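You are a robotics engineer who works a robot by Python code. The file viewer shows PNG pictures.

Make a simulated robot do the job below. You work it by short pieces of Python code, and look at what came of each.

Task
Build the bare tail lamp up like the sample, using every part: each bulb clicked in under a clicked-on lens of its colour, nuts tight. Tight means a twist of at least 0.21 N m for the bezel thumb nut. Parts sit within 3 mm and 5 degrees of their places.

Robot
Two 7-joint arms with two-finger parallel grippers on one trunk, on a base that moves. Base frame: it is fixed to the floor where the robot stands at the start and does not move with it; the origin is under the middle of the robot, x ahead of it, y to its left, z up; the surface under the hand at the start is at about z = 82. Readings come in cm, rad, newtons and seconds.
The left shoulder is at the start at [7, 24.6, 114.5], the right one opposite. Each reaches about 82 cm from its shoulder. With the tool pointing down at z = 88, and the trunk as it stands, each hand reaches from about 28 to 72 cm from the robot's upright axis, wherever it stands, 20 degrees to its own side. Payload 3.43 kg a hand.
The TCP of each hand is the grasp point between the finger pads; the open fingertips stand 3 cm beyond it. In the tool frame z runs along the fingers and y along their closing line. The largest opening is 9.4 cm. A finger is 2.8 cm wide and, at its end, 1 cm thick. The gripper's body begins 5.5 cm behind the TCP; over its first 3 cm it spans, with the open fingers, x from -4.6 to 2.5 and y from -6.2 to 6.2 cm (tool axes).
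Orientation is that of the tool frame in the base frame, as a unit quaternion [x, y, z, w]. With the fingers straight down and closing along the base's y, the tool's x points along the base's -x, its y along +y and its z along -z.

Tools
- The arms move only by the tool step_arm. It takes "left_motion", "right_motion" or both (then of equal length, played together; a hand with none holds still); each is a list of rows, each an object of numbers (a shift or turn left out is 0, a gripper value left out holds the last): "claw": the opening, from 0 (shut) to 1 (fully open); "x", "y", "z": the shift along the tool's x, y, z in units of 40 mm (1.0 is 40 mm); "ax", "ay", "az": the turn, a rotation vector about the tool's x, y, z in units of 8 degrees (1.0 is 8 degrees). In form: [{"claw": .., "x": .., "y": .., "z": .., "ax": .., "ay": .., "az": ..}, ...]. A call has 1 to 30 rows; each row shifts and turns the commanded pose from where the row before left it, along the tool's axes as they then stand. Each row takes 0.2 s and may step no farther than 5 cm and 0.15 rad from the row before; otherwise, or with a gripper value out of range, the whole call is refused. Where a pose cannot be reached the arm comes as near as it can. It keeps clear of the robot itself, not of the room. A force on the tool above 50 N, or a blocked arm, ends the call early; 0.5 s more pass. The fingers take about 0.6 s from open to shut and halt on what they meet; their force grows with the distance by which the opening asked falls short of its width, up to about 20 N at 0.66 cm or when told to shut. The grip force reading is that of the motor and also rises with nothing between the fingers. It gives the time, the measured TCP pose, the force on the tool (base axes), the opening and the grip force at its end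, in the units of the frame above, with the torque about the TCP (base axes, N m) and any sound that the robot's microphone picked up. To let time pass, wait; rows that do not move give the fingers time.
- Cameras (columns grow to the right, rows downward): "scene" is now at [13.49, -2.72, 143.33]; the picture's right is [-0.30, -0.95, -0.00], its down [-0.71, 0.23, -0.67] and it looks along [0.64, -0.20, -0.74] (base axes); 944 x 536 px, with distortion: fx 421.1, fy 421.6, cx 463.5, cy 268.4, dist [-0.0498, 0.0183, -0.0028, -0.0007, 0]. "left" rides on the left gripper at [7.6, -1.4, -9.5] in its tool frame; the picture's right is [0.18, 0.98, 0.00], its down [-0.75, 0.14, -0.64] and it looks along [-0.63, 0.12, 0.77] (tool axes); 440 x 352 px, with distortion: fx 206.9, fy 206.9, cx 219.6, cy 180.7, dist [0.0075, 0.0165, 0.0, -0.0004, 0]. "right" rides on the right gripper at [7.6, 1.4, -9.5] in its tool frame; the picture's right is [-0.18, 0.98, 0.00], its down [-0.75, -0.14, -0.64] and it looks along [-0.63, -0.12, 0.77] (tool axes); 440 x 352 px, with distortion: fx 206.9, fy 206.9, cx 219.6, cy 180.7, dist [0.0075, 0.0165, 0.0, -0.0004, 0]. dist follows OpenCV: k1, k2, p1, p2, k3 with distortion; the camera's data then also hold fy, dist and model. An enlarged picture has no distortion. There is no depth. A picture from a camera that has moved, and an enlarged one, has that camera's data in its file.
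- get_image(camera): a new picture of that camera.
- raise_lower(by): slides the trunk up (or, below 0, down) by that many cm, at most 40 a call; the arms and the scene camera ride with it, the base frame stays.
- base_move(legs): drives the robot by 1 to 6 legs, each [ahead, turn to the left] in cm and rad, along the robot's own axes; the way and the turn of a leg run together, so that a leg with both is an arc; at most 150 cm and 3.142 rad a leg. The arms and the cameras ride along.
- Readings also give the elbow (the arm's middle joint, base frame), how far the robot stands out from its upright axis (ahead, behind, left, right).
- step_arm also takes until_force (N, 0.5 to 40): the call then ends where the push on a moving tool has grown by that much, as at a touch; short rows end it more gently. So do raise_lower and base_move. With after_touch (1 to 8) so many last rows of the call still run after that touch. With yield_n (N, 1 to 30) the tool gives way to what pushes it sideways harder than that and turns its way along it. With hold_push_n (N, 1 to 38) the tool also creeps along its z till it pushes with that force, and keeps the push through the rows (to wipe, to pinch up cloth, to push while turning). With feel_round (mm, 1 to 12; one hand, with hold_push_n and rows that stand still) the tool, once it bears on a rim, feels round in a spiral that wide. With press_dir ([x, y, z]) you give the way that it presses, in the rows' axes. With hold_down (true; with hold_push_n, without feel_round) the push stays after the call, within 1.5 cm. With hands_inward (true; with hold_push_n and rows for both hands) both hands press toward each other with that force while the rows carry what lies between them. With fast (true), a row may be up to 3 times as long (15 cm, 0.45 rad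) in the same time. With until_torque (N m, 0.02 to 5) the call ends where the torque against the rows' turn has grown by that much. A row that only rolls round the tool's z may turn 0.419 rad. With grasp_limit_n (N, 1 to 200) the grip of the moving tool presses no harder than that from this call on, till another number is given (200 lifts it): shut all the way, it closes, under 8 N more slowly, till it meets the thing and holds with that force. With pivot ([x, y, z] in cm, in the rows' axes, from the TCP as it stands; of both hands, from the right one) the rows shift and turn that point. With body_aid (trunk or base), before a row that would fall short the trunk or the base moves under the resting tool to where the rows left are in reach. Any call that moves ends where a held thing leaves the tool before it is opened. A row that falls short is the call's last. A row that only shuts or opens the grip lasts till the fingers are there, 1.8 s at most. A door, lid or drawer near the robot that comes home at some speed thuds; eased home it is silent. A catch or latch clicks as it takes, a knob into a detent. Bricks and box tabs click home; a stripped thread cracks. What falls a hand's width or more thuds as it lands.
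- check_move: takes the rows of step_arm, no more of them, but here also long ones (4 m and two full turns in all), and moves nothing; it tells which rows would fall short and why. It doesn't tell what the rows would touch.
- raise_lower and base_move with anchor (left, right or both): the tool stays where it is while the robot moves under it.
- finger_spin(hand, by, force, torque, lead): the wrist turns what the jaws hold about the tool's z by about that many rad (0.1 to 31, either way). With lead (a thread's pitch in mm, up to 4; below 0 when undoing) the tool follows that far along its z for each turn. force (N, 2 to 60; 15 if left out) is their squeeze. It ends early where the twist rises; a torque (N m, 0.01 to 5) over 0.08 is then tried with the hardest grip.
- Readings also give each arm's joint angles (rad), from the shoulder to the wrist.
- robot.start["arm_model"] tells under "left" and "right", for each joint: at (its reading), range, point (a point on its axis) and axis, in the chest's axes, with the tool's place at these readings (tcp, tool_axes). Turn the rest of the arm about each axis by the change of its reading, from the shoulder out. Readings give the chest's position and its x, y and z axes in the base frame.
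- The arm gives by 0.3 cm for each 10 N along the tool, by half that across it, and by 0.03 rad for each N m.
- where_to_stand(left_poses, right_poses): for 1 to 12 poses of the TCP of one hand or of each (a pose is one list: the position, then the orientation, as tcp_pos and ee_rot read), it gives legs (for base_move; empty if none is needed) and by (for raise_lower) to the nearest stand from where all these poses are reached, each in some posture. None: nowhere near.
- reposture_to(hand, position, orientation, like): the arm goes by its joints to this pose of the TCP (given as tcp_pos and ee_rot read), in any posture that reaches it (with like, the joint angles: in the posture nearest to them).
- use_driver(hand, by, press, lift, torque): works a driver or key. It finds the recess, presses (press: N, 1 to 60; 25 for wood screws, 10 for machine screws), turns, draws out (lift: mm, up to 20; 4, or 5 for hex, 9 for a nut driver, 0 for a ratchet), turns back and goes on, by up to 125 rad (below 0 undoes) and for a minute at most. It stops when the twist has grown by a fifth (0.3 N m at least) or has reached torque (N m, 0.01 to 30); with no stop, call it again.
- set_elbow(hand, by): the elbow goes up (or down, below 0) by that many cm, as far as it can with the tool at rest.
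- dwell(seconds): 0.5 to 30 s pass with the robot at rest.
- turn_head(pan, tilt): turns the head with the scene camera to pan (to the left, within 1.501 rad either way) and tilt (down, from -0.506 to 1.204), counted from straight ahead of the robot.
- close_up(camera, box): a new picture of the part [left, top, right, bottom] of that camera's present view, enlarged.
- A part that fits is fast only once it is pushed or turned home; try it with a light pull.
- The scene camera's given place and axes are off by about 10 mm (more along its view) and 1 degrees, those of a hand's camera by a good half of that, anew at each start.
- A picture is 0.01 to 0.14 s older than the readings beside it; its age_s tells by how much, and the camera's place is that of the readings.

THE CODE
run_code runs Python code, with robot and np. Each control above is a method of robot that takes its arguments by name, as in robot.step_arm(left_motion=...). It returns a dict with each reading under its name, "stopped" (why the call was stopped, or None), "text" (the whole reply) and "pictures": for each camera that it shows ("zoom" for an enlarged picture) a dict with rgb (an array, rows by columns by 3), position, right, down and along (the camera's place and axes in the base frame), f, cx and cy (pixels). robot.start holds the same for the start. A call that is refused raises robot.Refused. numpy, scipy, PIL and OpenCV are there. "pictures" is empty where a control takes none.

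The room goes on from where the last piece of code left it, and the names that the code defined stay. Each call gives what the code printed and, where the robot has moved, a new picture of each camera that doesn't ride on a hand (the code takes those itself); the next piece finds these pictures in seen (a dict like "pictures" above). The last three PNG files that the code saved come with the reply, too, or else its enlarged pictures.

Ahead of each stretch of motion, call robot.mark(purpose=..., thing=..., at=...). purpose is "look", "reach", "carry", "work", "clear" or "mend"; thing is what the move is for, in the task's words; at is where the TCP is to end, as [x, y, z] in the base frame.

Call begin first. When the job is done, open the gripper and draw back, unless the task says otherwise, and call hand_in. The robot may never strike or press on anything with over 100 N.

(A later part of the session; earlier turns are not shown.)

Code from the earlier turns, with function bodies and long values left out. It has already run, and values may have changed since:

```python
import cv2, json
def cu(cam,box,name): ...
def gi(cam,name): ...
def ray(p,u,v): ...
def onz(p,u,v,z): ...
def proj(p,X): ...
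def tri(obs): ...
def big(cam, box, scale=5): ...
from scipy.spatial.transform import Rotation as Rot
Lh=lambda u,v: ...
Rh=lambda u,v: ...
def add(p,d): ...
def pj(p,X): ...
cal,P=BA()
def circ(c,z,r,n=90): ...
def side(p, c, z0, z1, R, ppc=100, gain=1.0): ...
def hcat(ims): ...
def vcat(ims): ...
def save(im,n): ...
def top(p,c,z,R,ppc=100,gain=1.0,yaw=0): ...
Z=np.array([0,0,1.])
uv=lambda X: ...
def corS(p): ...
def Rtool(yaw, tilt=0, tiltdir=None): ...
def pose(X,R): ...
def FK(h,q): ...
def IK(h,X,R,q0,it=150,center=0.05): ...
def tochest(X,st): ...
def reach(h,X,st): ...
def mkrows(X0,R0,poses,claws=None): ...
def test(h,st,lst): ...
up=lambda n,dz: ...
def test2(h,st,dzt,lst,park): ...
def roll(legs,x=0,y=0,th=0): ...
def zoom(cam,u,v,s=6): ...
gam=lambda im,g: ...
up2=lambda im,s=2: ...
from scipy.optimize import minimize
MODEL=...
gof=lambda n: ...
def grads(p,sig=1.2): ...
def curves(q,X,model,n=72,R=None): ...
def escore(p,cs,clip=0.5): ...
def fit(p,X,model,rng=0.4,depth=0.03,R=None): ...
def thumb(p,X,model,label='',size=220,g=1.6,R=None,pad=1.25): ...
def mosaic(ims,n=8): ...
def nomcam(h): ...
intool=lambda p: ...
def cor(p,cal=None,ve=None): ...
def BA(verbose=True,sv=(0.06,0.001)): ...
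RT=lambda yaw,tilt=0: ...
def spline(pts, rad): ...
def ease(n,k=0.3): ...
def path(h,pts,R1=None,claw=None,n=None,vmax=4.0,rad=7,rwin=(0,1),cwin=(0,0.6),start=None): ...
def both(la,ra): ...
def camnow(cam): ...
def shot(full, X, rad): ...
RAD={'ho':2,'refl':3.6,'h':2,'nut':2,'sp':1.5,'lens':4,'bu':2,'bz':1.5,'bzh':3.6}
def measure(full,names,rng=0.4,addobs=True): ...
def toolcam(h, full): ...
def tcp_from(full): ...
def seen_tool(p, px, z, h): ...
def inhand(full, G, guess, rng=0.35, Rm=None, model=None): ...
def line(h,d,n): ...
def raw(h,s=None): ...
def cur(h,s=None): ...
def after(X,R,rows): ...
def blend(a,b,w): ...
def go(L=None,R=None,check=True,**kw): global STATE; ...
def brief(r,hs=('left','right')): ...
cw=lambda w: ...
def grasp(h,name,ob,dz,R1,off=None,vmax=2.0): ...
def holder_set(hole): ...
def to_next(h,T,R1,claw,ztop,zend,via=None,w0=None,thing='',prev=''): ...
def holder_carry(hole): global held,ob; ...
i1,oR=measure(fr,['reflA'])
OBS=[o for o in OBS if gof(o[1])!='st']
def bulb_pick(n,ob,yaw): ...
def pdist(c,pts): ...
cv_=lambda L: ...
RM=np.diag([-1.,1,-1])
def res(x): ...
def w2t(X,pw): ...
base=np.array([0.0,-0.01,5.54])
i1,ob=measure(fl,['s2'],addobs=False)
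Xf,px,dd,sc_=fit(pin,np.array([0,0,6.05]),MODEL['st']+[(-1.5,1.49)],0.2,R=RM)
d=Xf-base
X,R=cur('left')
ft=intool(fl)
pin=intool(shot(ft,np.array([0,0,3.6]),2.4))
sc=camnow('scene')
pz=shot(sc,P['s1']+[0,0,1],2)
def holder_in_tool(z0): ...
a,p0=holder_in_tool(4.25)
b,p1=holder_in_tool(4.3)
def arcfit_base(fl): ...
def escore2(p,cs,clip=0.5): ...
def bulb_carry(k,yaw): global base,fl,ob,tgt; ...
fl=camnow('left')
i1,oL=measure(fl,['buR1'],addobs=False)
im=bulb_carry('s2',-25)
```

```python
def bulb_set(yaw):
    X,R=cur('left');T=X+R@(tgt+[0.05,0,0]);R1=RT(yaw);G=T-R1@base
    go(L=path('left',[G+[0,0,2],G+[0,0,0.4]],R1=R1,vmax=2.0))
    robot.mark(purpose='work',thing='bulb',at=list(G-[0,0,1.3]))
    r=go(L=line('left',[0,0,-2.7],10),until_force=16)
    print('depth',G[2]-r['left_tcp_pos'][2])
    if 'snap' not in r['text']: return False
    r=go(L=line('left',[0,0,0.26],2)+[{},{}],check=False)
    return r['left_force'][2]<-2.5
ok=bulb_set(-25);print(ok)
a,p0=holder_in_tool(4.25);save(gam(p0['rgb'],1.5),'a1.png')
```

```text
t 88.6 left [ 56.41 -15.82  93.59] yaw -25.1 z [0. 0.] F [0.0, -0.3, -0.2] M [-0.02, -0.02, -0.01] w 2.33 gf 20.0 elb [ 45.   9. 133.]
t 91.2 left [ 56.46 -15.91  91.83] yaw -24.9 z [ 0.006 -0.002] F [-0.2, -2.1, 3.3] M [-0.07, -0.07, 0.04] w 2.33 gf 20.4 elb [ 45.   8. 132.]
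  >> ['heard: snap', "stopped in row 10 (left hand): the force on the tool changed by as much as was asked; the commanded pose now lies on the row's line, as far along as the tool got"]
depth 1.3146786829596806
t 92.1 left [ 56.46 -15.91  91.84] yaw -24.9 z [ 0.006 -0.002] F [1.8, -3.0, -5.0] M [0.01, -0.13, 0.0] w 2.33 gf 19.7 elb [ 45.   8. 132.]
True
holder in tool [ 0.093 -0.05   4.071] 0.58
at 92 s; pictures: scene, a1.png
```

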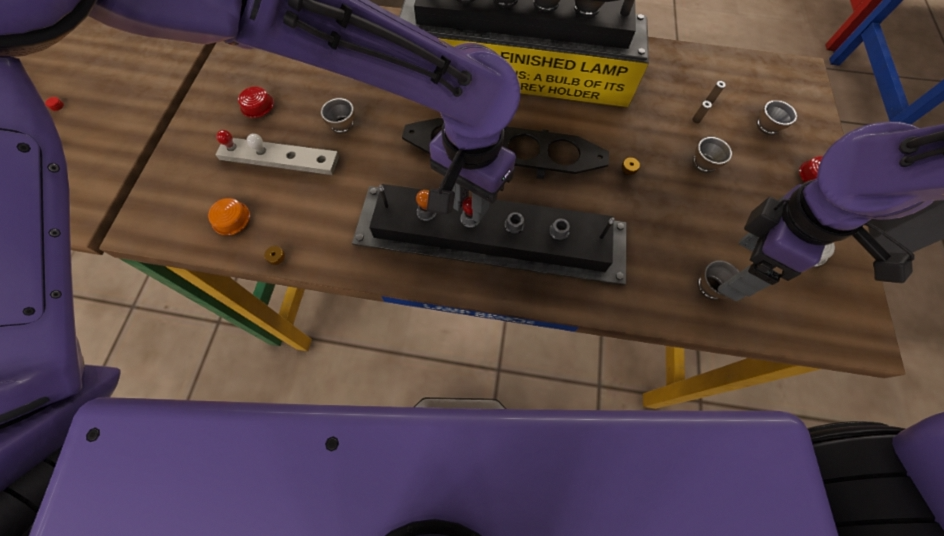

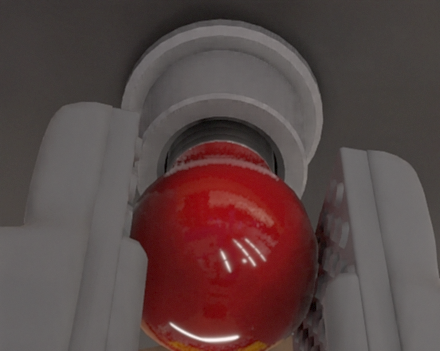

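```python
def bulb_set(yaw):
    X,R=cur('left');T=X+R@(tgt+[0.02,-0.01,0]);R1=RT(yaw);G=T-R1@base
    go(L=path('left',[G+[0,0,2],G+[0,0,0.4]],R1=R1,vmax=2.0))
    robot.mark(purpose='work',thing='bulb',at=list(G-[0,0,1.3]))
    r=go(L=line('left',[0,0,-2.8],10),until_force=16)
    print('depth',G[2]-r['left_tcp_pos'][2])
    if 'snap' not in r['text']: return False
    r=go(L=line('left',[0,0,0.26],2)+[{},{}],check=False)
    return r['left_force'][2]<-2.5
to_next('left',P['buW'],RT(-15),4.2,97.5,93.5,thing='bulb',prev='bulb')
fl=camnow('left');i1,oL=measure(fl,['buW','buR2'],addobs=False,rng=0.3)
save(hcat([up2(fl['rgb']),vcat(i1)]),'a1.png')
```

```text
t 94.0 left [ 56.55 -15.8   92.02] yaw -25.1 z [ 0.004 -0.001] F [0.7, 0.1, 0.5] M [0.04, -0.02, -0.02] w 4.25 gf 0.0 elb [ 45.   8. 132.]
t 97.6 left [74.53 18.82 93.59] yaw -15.0 z [-0.01   0.001] F [-0.5, -0.3, -0.2] M [0.01, -0.02, 0.01] w 4.25 gf 0.0 elb [ 45.  27. 126.]
  v032l buW dxy [0.258 0.153] depth 0.008 sc 0.66
  v032l buR2 dxy [0.17  0.201] depth 0.002 sc 0.99
at 98 s; pictures: scene, a1.png
```

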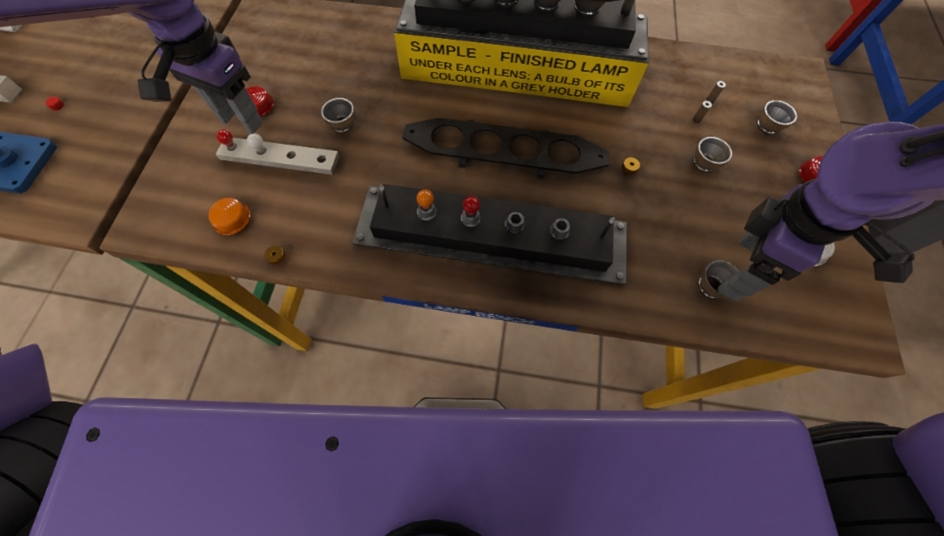

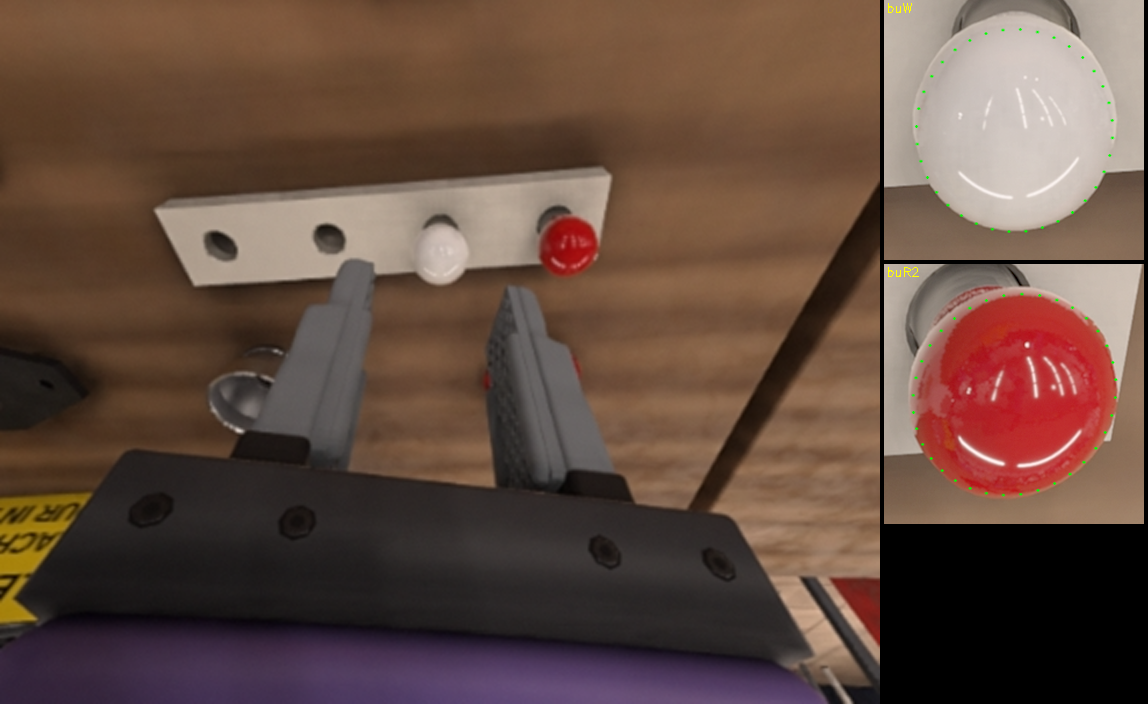

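```python
# white-on-white fit reads a little far; use its red neighbour as the guide
Tn=seen_tool(oL['buR2'][0],oL['buR2'][3],P['buR2'][2],'left')+P['buW']-P['buR2'];Tw=seen_tool(oL['buW'][0],oL['buW'][3],P['buW'][2],'left');print(Tn,Tw)
robot.mark(purpose='reach',thing='bulb',at=[*P['buW'][:2],88.1])
r=grasp('left','buW',oL['buW'],2.1,RT(-15),off=(Tn-Tw)*0.8)
assert 2.0<r['left_grip_width']<2.5
im=bulb_carry('s3',-25)
save(hcat([up2(fl['rgb']),im]),'a1.png')
```

```text
[74.776 18.917 85.952] [74.868 18.896 85.952]
t 99.3 left [74.84 19.03 88.05] yaw -15.0 z [0. 0.] F [0.2, 0.7, 0.6] M [0.01, -0.02, -0.01] w 2.33 gf 20.0 elb [ 47.  27. 124.]
t 103.9 left [ 54.69 -22.41  96.97] yaw -24.8 z [-0.004  0.001] F [0.5, -0.2, 0.3] M [-0.03, 0.03, 0.0] w 2.33 gf 20.1 elb [ 43.   4. 133.]
  v033l s3 dxy [-0.008 -0.125] depth -0.002 sc 1.37
  holder in tool [-0.158  0.057  9.343]
  base [-0.07 -0.01  5.54] 2.67
at 104 s; pictures: scene, a1.png
```

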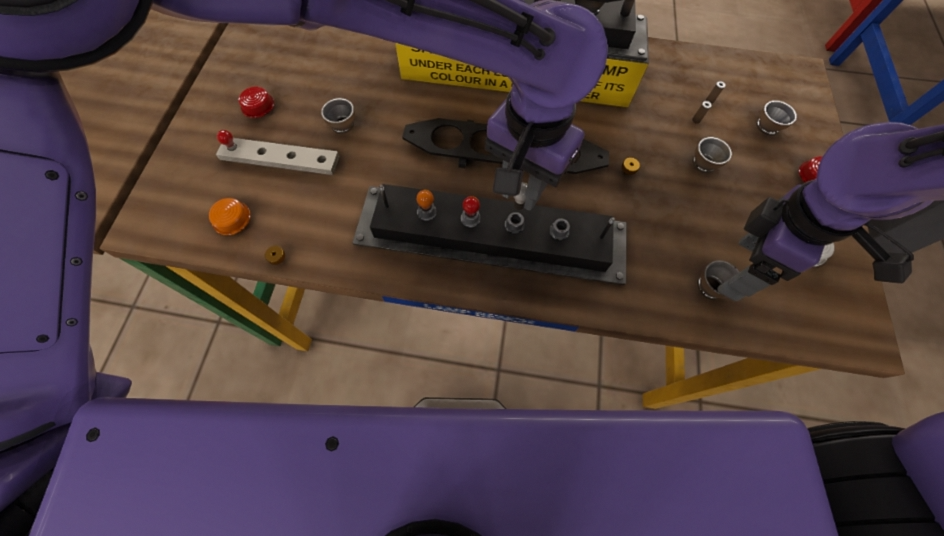

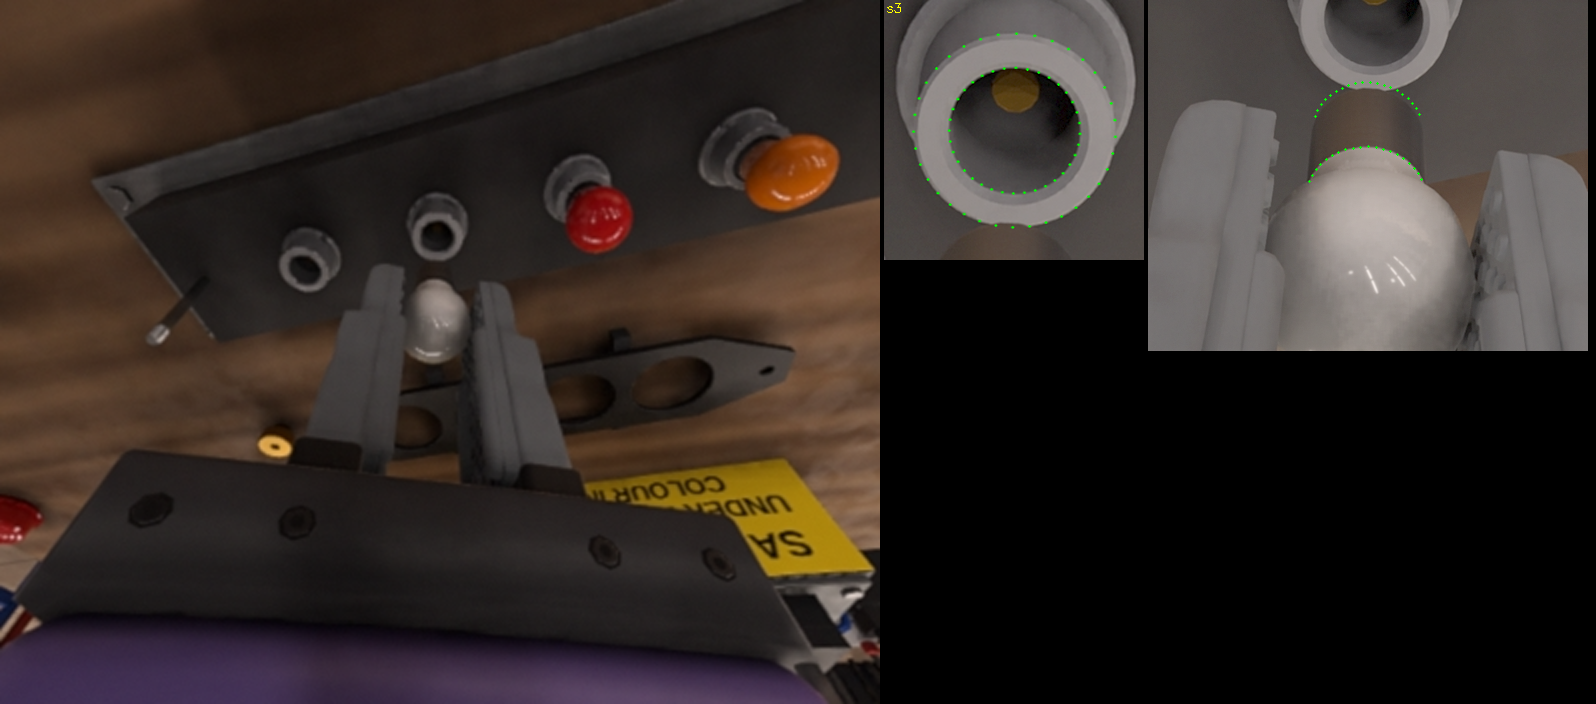

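```python
base[0]=-0.085
ok=bulb_set(-25);print(ok)
assert ok
to_next('left',P['buR2'],RT(-15),4.2,97.5,93.5,thing='bulb',prev='bulb')
fl=camnow('left');i1,oL=measure(fl,['buR2'],addobs=False)
assert np.abs(oL['buR2'][2]-P['buR2']).max()<0.4
bulb_pick('buR2',oL['buR2'],-15)
im=bulb_carry('s4',-25)
save(hcat([up2(fl['rgb']),vcat([im,i1[0]])]),'a1.png')
```

```text
t 105.1 left [ 54.82 -22.39  93.64] yaw -24.8 z [-0.004  0.001] F [-0.3, -0.7, -0.4] M [-0.01, -0.01, 0.01] w 2.33 gf 19.8 elb [ 44.   3. 131.]
t 107.8 left [ 54.82 -22.54  91.87] yaw -24.8 z [-0.003 -0.001] F [0.0, -0.3, 0.6] M [-0.04, 0.02, 0.01] w 2.33 gf 19.7 elb [ 44.   3. 131.]
  >> ['heard: snap', "stopped in row 10 (left hand): the force on the tool changed by as much as was asked; the commanded pose now lies on the row's line, as far along as the tool got"]
depth 1.3145701023123735
t 108.7 left [ 54.81 -22.53  91.87] yaw -25.0 z [ 0.001 -0.004] F [1.5, -3.3, -4.5] M [-0.06, -0.03, 0.03] w 2.33 gf 20.5 elb [ 44.   3. 131.]
True
t 109.9 left [ 54.79 -22.53  91.85] yaw -24.8 z [-0.001 -0.002] F [0.4, 0.1, 0.0] M [-0.03, -0.01, -0.03] w 4.25 gf 0.1 elb [ 44.   3. 131.]
t 114.4 left [76.1  24.08 93.59] yaw -15.4 z [-0.003 -0.003] F [-0.4, -0.4, 0.8] M [0.0, 0.01, -0.03] w 4.25 gf 0.2 elb [ 46.  28. 126.]
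  v034l buR2 dxy [0.008 0.102] depth 0.004 sc 1.12
t 116.3 left [76.21 24.33 87.97] yaw -15.4 z [ 0.003 -0.003] F [-0.6, 0.2, -0.3] M [0.0, 0.02, -0.02] w 2.29 gf 20.0 elb [ 47.  28. 123.]
t 122.2 left [ 53.02 -29.18  96.77] yaw -25.0 z [-0.004  0.006] F [0.2, 0.4, 0.2] M [0.01, 0.01, -0.01] w 2.29 gf 19.2 elb [ 45.   2. 128.]
  v035l s4 dxy [ 0.084 -0.025] depth -0.004 sc 1.30
  holder in tool [-0.082  0.024  9.173]
  base [-0.04 -0.01  5.54] 2.32
at 122 s; pictures: scene, a1.png
```

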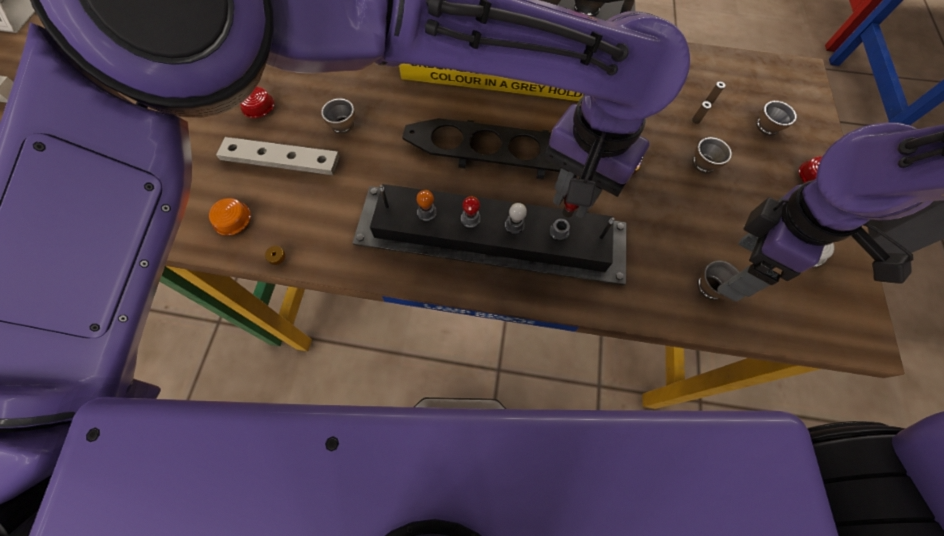

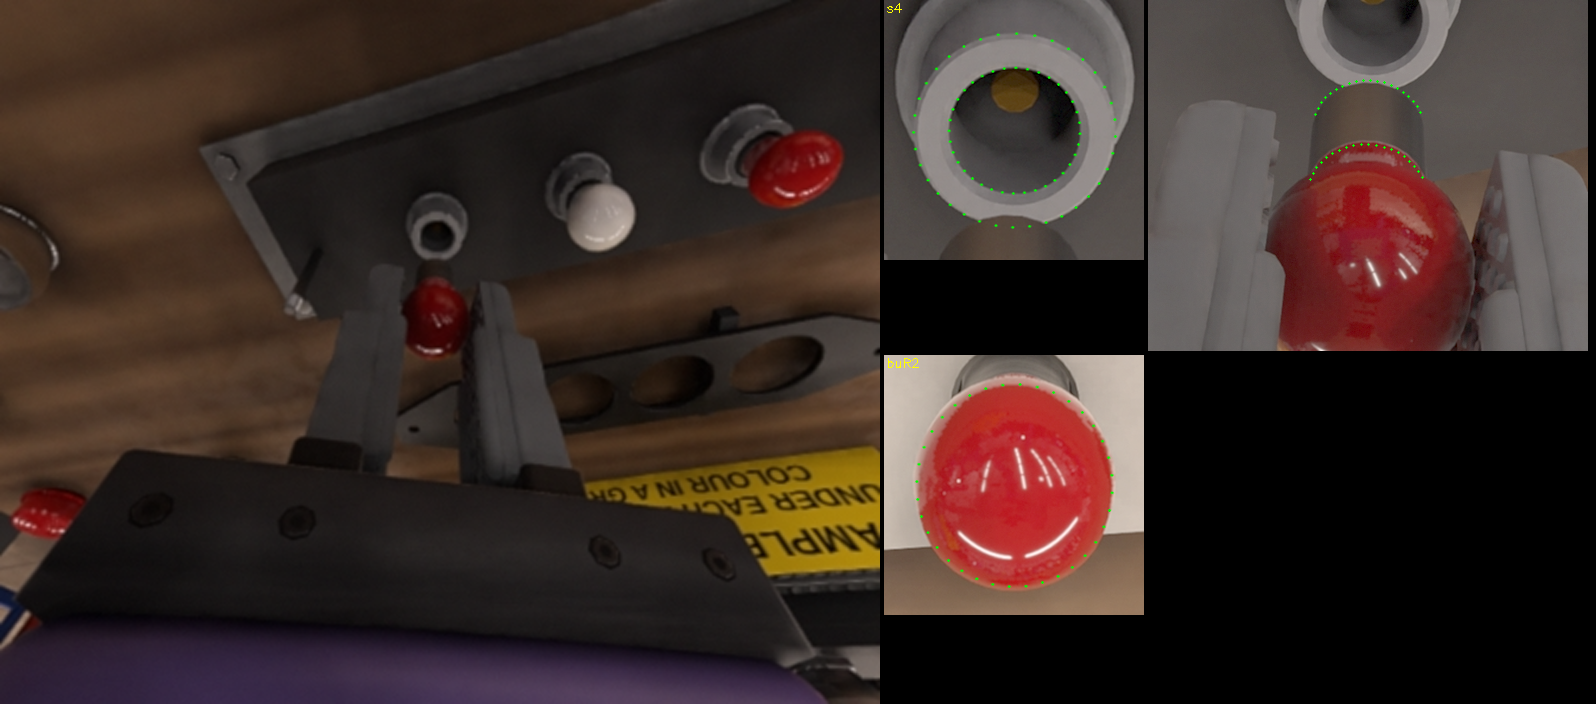

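```python
ok=bulb_set(-25);print(ok)
assert ok
to_next('left',P['reflL'],RT(-60),7.6,97.5,92,w0=4.2,thing='reflector',prev='bulb')
fl=camnow('left');i1,oL=measure(fl,['reflL'])
s=camnow('scene');z=shot(s,(P['h2']+P['h3'])/2+[0,0,2],8)
save(hcat([up2(fl['rgb']),vcat([i1[0],z['rgb']])]),'a1.png')
```

```text
t 123.3 left [ 53.12 -29.18  93.7 ] yaw -25.0 z [-0.002  0.007] F [0.1, 0.7, 0.6] M [0.04, -0.01, 0.03] w 2.29 gf 20.2 elb [ 46.   1. 126.]
t 126.0 left [ 53.15 -29.14  91.83] yaw -24.7 z [-0.001 -0.002] F [-1.4, -0.4, 0.5] M [0.04, 0.07, 0.0] w 2.29 gf 19.4 elb [ 46.   1. 125.]
  >> ['heard: snap', "stopped in row 10 (left hand): the force on the tool changed by as much as was asked; the commanded pose now lies on the row's line, as far along as the tool got"]
depth 1.4449249806627762
t 126.8 left [ 53.15 -29.14  91.83] yaw -24.7 z [-0.001 -0.002] F [-1.2, -1.3, -5.6] M [-0.05, 0.03, 0.02] w 2.29 gf 20.0 elb [ 46.   1. 125.]
True
t 128.2 left [ 53.21 -29.01  91.86] yaw -24.7 z [-0.001 -0.002] F [-0.2, 0.1, -0.8] M [0.03, 0.01, -0.01] w 4.24 gf 0.1 elb [ 46.   1. 125.]
t 132.2 left [80.73  5.14 92.31] yaw -60.3 z [-0.002  0.004] F [-0.4, -0.6, -0.7] M [0.02, -0.01, 0.02] w 7.64 gf 0.1 elb [ 51.  19. 118.]
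  v036l reflL dxy [0.079 0.145] depth 0.007 sc 0.70
at 132 s; pictures: scene, a1.png
```

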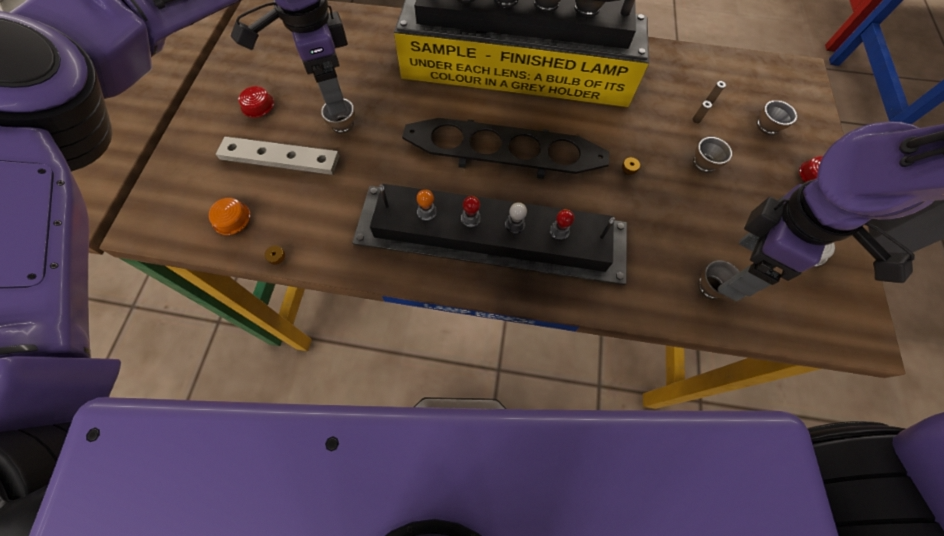

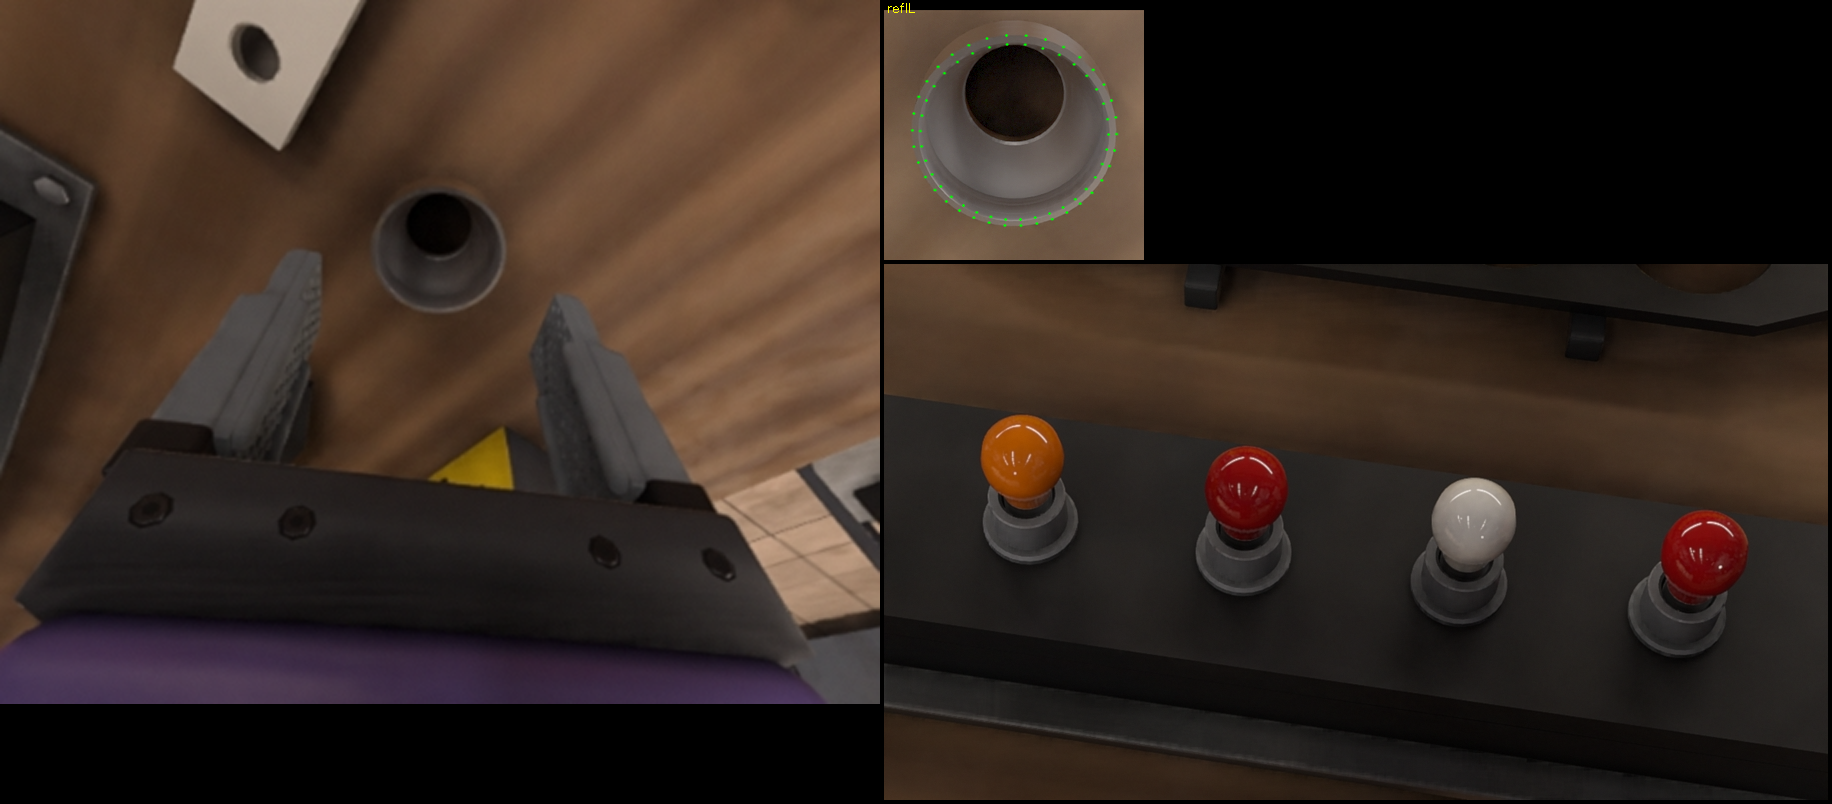

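```python
BA(True,sv=(0.08,0.001))
MODEL['refl']=[(0,2.795),(0,2.58)]
ims=[]
for p,n in[(oL['reflL'][0],'reflL'),(oR['reflA'][0],'reflA')]:
    Xf,px,dd,sc_=fit(p,P[n],MODEL['refl'],0.3);q=cor(p)
    res_=sorted([(escore(p,curves(q,Xf,[(dz,r)],120),0.2),round(dz,2),round(r,2)) for dz in np.arange(-3.7,-2.2,0.03) for r in np.arange(1.2,1.9,0.015)],reverse=True)
    print(Xf,dd,res_[:5])
    ims.append(gam(up2(p['rgb']),2.2))
save(hcat(ims),'a1.png')
print({k:P[k].round(2) for k in P if gof(k) in('st','h','stud','refl','sp','lens','nut','bz')})
```

```text
rms 0.32 []
fing [ 0.4 -0.8  0.5 -1.   0.   0.1 -0.5  1.2 -0.7 -0.4  0.5  2.8 -0.2  1.   0.1 -3.5] [1.386 0.064 2.988]
scene [ 1.098  0.422 -0.744] [-0.307 -0.377 -1.123] sd [0.088 0.096 0.134] [0.078 0.067 0.055]
left [ 0.192 -0.411  0.109] [-0.352 -0.097 -0.207] sd [0.024 0.038 0.122] [0.101 0.075 0.057]
right [ 0.369 -0.24   1.928] [0.388 0.141 0.623] sd [0.023 0.036 0.107] [0.087 0.079 0.055]
v017r [ 0.023 -0.02  -0.006] [0.004 0.004 0.001]
v018r [-0.049 -0.043 -0.013] [ 0.006 -0.007 -0.001]
v021l [0.    0.064 0.032] [-0.013  0.011 -0.012]
v022s [-0.027  0.021 -0.011] [-0.011 -0.015  0.007]
v030l [-0.101  0.016  0.005] [-0.003 -0.016 -0.005]
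v033l [ 0.108 -0.015 -0.004] [0.003 0.017 0.005]
v035l [-0.021 -0.039 -0.011] [ 0.007 -0.004 -0.001]
v036l [-0.05  0.04  0.01] [-0.006 -0.008 -0.002]
[80.589  5.231 85.564] -0.001252000671372354 [(np.float64(2.115118244800138), np.float64(-3.1), np.float64(1.54)), (np.float64(2.103590825825973), np.float64(-3.07), np.float64(1.54)), (np.float64(2.074727772713173), np.float64(-3.13), np.float64(1.54)), (np.float64(2.037476434755186), np.float64(-3.1), np.float64(1.53)), (np.float64(2.0348404780034484), np.float64(-3.04), np.float64(1.54))]
[ 43.514 -52.177  85.546] -4.124349334981915e-05 [(np.float64(2.282663357505771), np.float64(-3.1), np.float64(1.54)), (np.float64(2.273113024717716), np.float64(-3.13), np.float64(1.54)), (np.float64(2.2442465899822874), np.float64(-3.13), np.float64(1.56)), (np.float64(2.2372136045206075), np.float64(-3.1), np.float64(1.56)), (np.float64(2.234971505903717), np.float64(-3.07), np.float64(1.54))]
{'bzL': array([76.16, -7.56, 83.73]), 'bzR': array([ 67.97, -39.55,  83.73]), 'h1': array([58.14, -9.46, 85.95]), 'h2': array([ 56.46, -16.05,  85.95]), 'h3': array([ 54.76, -22.63,  85.95]), 'h4': array([ 53.08, -29.22,  85.95]), 'lensO': array([61.79, 22.51, 85.08]), 'lensR1': array([86.22, 21.18, 85.08]), 'lensR2': array([ 61.75, -77.53,  85.08]), 'lensW': array([ 48.27, -69.9 ,  85.08]), 'nutL': array([54.08, 14.52, 83.94]), 'nutR': array([ 65.89, -44.51,  83.94]), 'reflA': array([ 43.51, -52.18,  85.55]), 'reflB': array([ 66.45, -58.72,  85.55]), 'reflC': array([ 73.8 , -73.71,  85.55]), 'reflL': array([80.59,  5.22, 85.55]), 'spA': array([ 76.3 , -60.48,  85.89]), 'spB': array([ 80.92, -64.8 ,  85.89]), 'studL': array([59.69, -3.36, 91.36]), 'studR': array([ 51.5 , -35.31,  91.36]), 's1': array([58.16, -9.3 , 87.47]), 's2': array([ 56.54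, -16.  ,  87.47]), 's3': array([ 54.78, -22.51,  87.47]), 's4': array([ 53.12, -29.14,  87.47])}
at 132 s; pictures: a1.png
```

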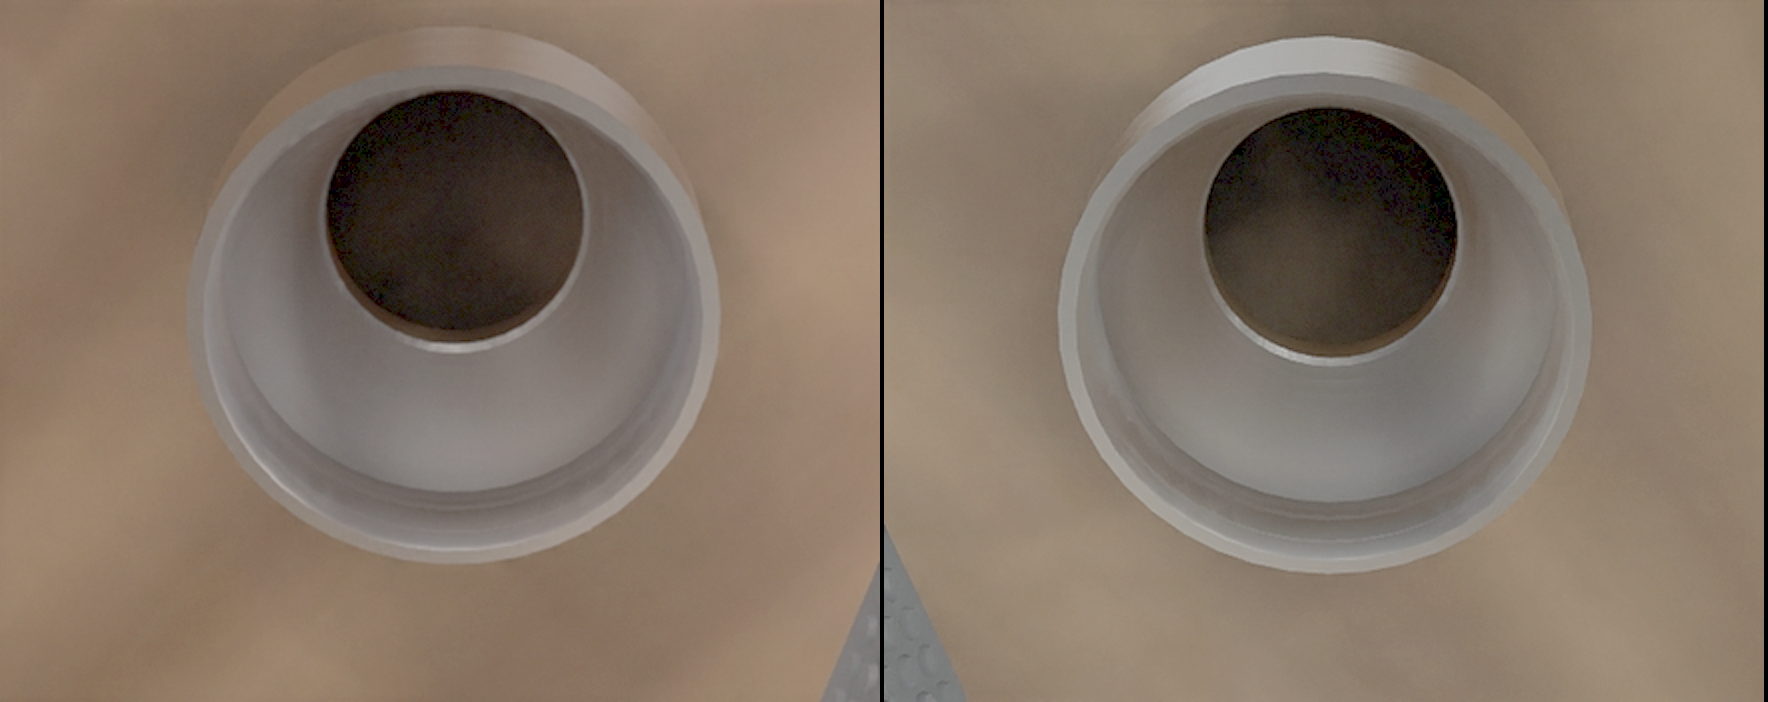

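```python
p=ob['s4'][0];Xf=fit(p,P['s4'],MODEL['st'],0.2)[0];p2=shot(fl,P['reflL'],3);q=cor(p)
pp=[o[0] for o in OBS if o[1]=='s3' and o[0]['view']=='v021l'][0];Xf=fit(pp,P['s3'],MODEL['st'],0.2)[0];q=cor(pp)
tab=np.array([[escore(pp,curves(q,Xf,[(dz,r)],120),0.2) for r in np.arange(1.36,1.58,0.02)] for dz in np.arange(-1.2,-1.9,-0.05)]);print(tab.round(2))
MODEL['refl']=[(0,2.795),(0,2.58),(-3.1,1.54)]
i1,oL=measure(fl,['reflL'],addobs=False)
robot.mark(purpose='reach',thing='reflector',at=[*P['reflL'][:2],87.3])
r=grasp('left','reflL',oL['reflL'],1.7,RT(-60))
assert 5.2<r['left_grip_width']<5.7
robot.mark(purpose='carry',thing='reflector',at=[*P['s1'][:2],91.2])
X=cur('left')[0];k='s1'
r=go(L=path('left',[[X[0]-0.5,X[1],92],[X[0]-3,X[1]-2,99.5],np.r_[P[k][:2],100.5],np.r_[P[k][:2],98.8]],R1=RT(-65),rwin=(0.15,0.9),rad=6))
fl=camnow('left');RAD['refl']=3.9
held,Xz,im,pin=inhand(fl,'refl',[0,0,1.7])
pt=shot(fl,P['s1']-[0,0,1],2.2)
save(hcat([up2(fl['rgb']),vcat([im,gam(pt['rgb'],1.6)])]),'a1.png')
```

```text
[[0.63 0.66 0.67 0.66 0.64 0.65 0.66 0.68 0.62 0.51 0.44]
 [0.57 0.61 0.67 0.75 0.8  0.79 0.72 0.6  0.48 0.41 0.4 ]
 [0.51 0.6  0.76 0.88 0.89 0.8  0.61 0.47 0.45 0.48 0.56]
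 [0.58 0.79 0.85 0.81 0.69 0.61 0.61 0.63 0.67 0.75 0.79]
 [0.74 0.85 0.76 0.41 0.36 0.58 0.86 1.09 1.09 0.93 0.79]
 [0.68 0.61 0.42 0.27 0.24 0.78 1.26 1.46 1.33 0.89 0.56]
 [0.41 0.32 0.31 0.42 0.63 0.98 1.37 1.44 1.2  0.82 0.58]
 [0.29 0.35 0.52 0.72 0.9  1.03 1.08 1.05 1.07 1.07 0.91]
 [0.46 0.61 0.76 0.85 0.86 0.8  0.79 1.04 1.27 1.23 0.95]
 [0.71 0.76 0.75 0.7  0.64 0.76 1.03 1.23 1.23 0.95 0.6 ]
 [0.74 0.68 0.59 0.62 0.81 1.03 1.17 1.13 0.87 0.44 0.48]
 [0.59 0.6  0.71 0.87 1.01 1.06 0.97 0.65 0.53 0.5  0.51]
 [0.66 0.8  0.92 0.97 0.93 0.74 0.61 0.58 0.5  0.48 0.48]
 [0.83 0.9  0.88 0.75 0.63 0.63 0.59 0.53 0.48 0.46 0.44]]
  v036l reflL dxy [-0.005 -0.003] depth -0.002 sc 0.96
t 134.4 left [80.7   5.43 87.48] yaw -60.3 z [0.005 0.004] F [0.4, -0.4, 0.3] M [0.01, 0.01, 0.02] w 5.48 gf 20.2 elb [ 51.  19. 116.]
t 137.5 left [58.18 -9.31 98.94] yaw -65.0 z [-0.004  0.001] F [0.2, 0.4, 0.0] M [0.02, -0.01, -0.02] w 5.48 gf 19.5 elb [ 47.  20. 129.]
  in hand: by size [-0.092 -0.037  1.86 ] by height [ 0.022 -0.055  1.7  ] sc 0.72
at 138 s; pictures: scene, a1.png
```

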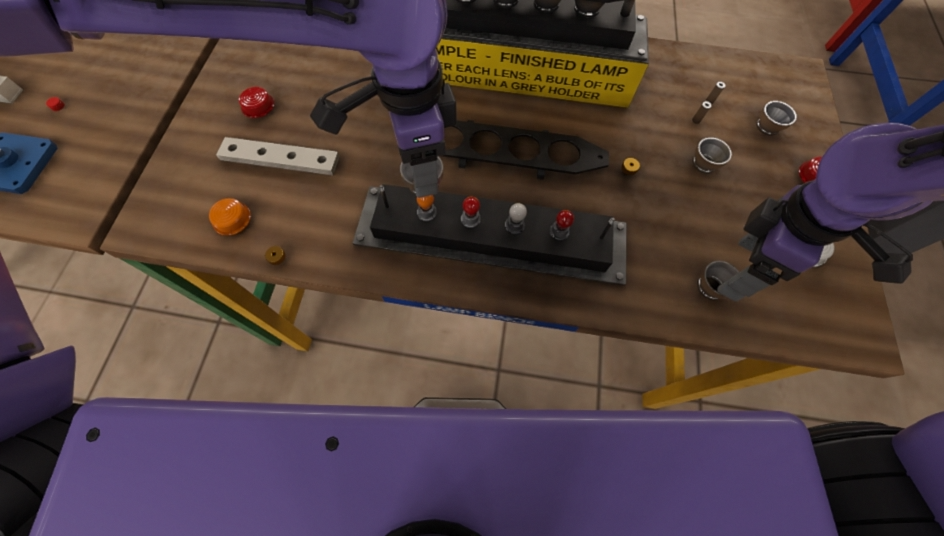

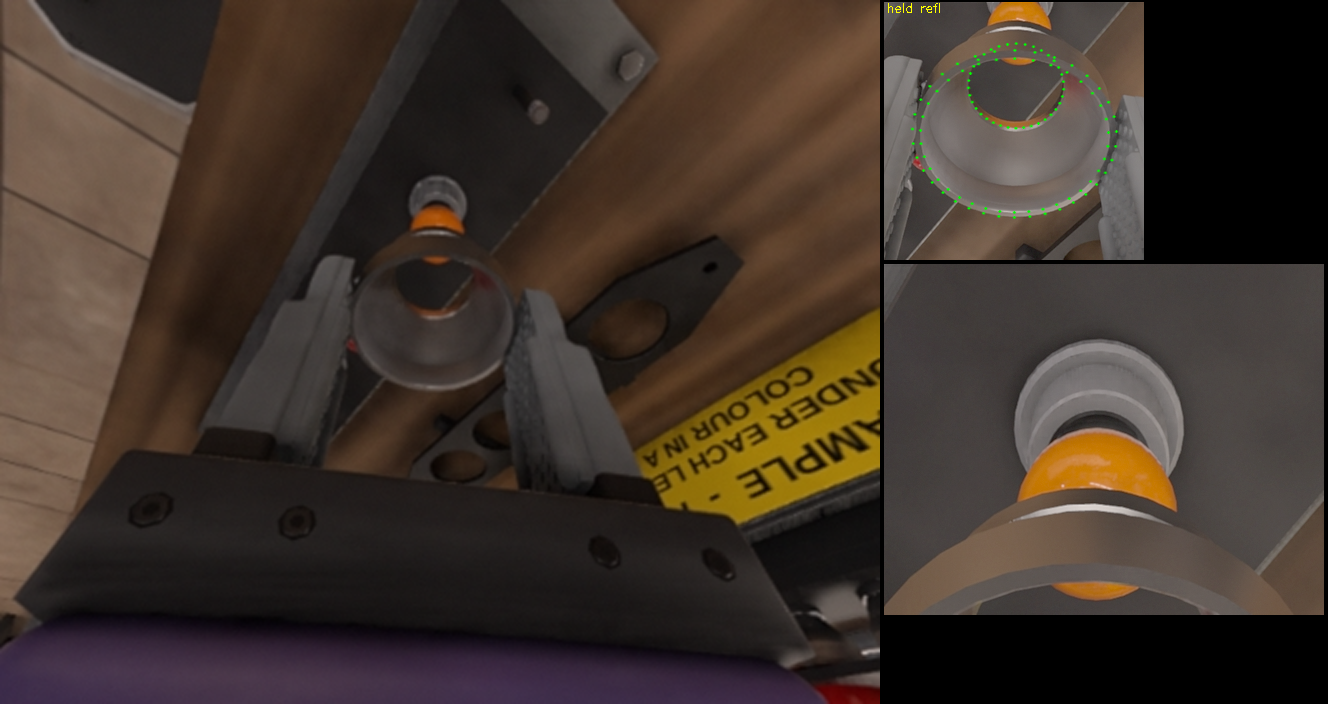

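```python
def flange_tool(full,k,rng=0.3):
    h=full['cam'];X,R=cur(h);g=R.T@(P[k]-X);ft=intool(full);ft['view']=None
    Rm=R.T@Rot.from_euler('z',np.arctan2(R[1,0],R[0,0])).as_matrix()   # x of the model toward the camera
    p=intool(shot(ft,g+Rm@[0,0,-1],2.0));p['view']=None;q=cor(p)
    def arcs(X):
        out=[]
        for dz,r,a,n in[(-1.47,1.495,115,50),(-1.64,1.495,60,26),(-0.02,1.195,70,26),(0,0.87,45,12),(-1.45,1.2,60,20)]:
            t=np.radians(np.linspace(-a,a,n)+(10 if h=='right' else -10)*0.5);out.append(pj(q,X+np.stack([r*np.cos(t),r*np.sin(t),0*t+dz],1)@Rm.T))
        return out
    d=g-q['position'];D=np.linalg.norm(d);d/=D;a=np.cross(d,[0,1,0]);a/=np.linalg.norm(a);b=np.cross(d,a)
    f=lambda w:g+w[0]*a+w[1]*b+w[2]*d
    gr=np.arange(-rng,rng+.001,0.02);best=max((escore2(p,arcs(f([i,j,0])),0.2),i,j) for i in gr for j in gr)
    w0=np.array([best[1],best[2],0]);s=minimize(lambda w:-escore2(p,arcs(f(w)),0.2),w0,method='Nelder-Mead',options=dict(initial_simplex=np.vstack([w0,w0+np.diag([.02,.02,.15])]),xatol=1e-3,fatol=1e-5))
    Xs=f(s.x);Xh=f([s.x[0],s.x[1],0]);up_=R.T@Z;dd=Xh-q['position'];Xh=q['position']+dd*((g-q['position'])@up_)/(dd@up_)
    im=gam(up2(p['rgb']),1.6)
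    for c in np.concatenate(arcs(Xs))[::2]:cv2.circle(im,tuple(np.round(c*2+.5).astype(int)),1,(0,255,0),-1)
    print('  flange: guess',g,'by size',Xs,'by height',Xh,'sc %.2f'%-s.fun);return Xs,Xh,im
Xs,Xh,im2=flange_tool(fl,'s1')
save(hcat([im2,gam(up2(pin['rgb']),1.6)]),'a1.png')
```

```text
flange: guess [-0.004  0.01  11.384] by size [ 0.039  0.011 11.265] by height [-0.006  0.018 11.384] sc 1.78
at 138 s; pictures: a1.png
```

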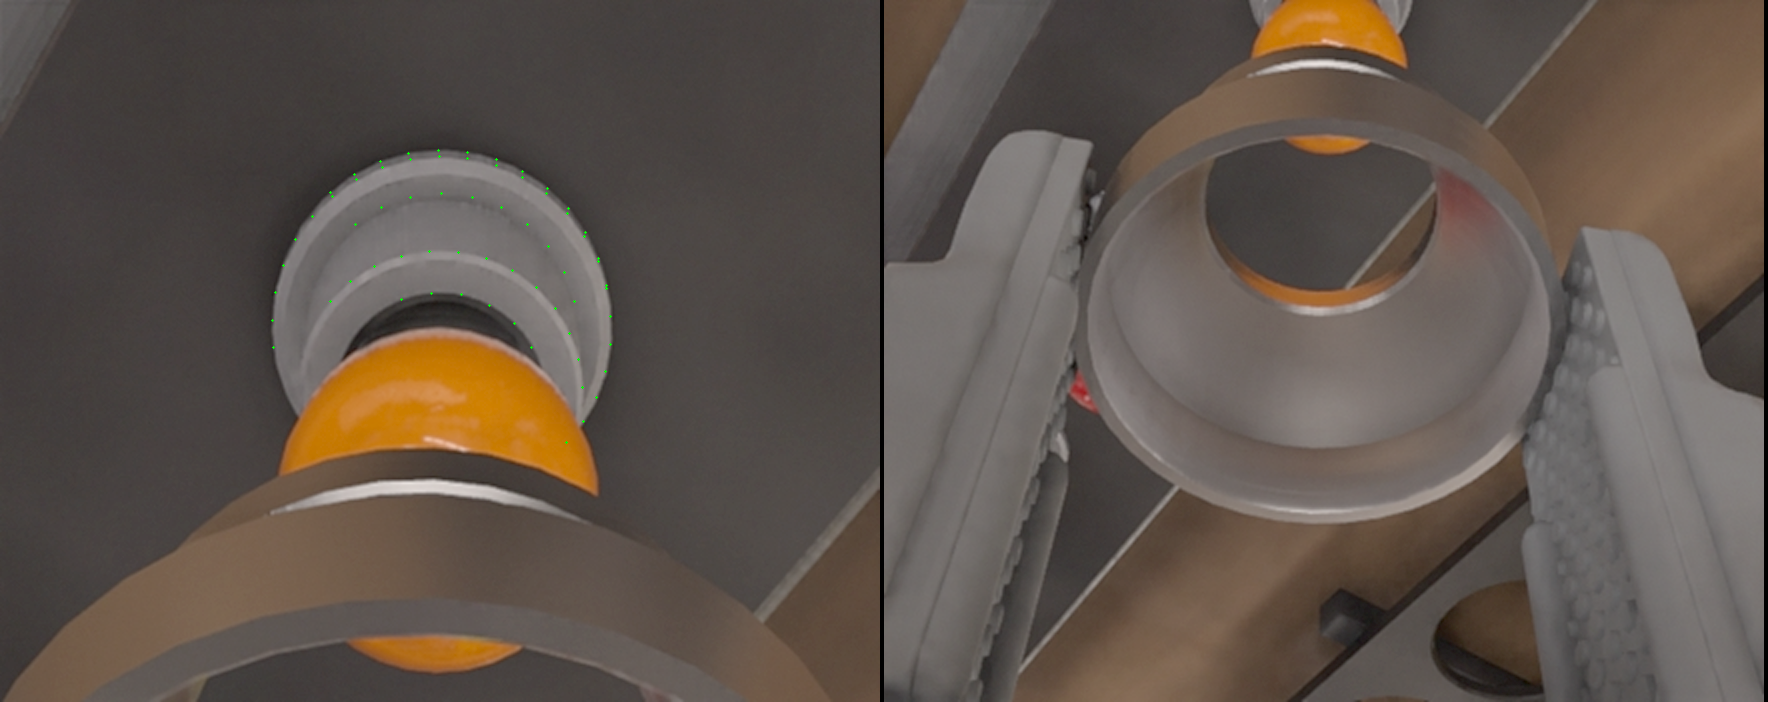

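```python
def refl_set(h,Xs,Xh,held,R1,F=10):
    X,R=cur(h);T=X+R@(0.6*Xs+0.4*Xh);G=T+[0,0,-1.64+3.55]-R1@held;m=h[0].upper()
    go(**{m:path(h,[G+[0,0,5.5],G+[0,0,0.8]],R1=R1,vmax=2.0)})
    robot.mark(purpose='work',thing='reflector',at=list(G))
    r=go(**{m:line(h,[0,0,-1.6],6)},until_force=F)
    print('above seat',r[h+'_tcp_pos'][2]-G[2]);return r
r=refl_set('left',Xs,Xh,held,RT(-65))
fl=camnow('left');held2,Xz,im,pin=inhand(fl,'refl',held)
sc=camnow('scene');pz=shot(sc,P['s1']+[0,0,1],3.5)
save(vcat([hcat([up2(fl['rgb']),gam(up2(pin['rgb']),1.6)]),gam(pz['rgb'],1.6)]),'a1.png')
```

```text
t 139.1 left [58.13 -9.24 91.95] yaw -65.0 z [ 0.004 -0.001] F [-0.3, 0.0, 0.1] M [-0.01, 0.02, -0.02] w 5.48 gf 19.9 elb [ 49.  20. 125.]
t 140.8 left [58.12 -9.21 91.37] yaw -65.0 z [ 0.004 -0.001] F [0.0, 0.1, 0.6] M [-0.02, -0.05, 0.03] w 5.48 gf 19.6 elb [ 49.  20. 125.]
  >> ["stopped in row 6 (left hand): the force on the tool changed by as much as was asked; the commanded pose now lies on the row's line, as far along as the tool got"]
above seat 0.057240282048312
  in hand: by size [-0.129 -0.005  1.94 ] by height [-0.071 -0.014  1.86 ] sc 0.71
at 141 s; pictures: scene, a1.png
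```

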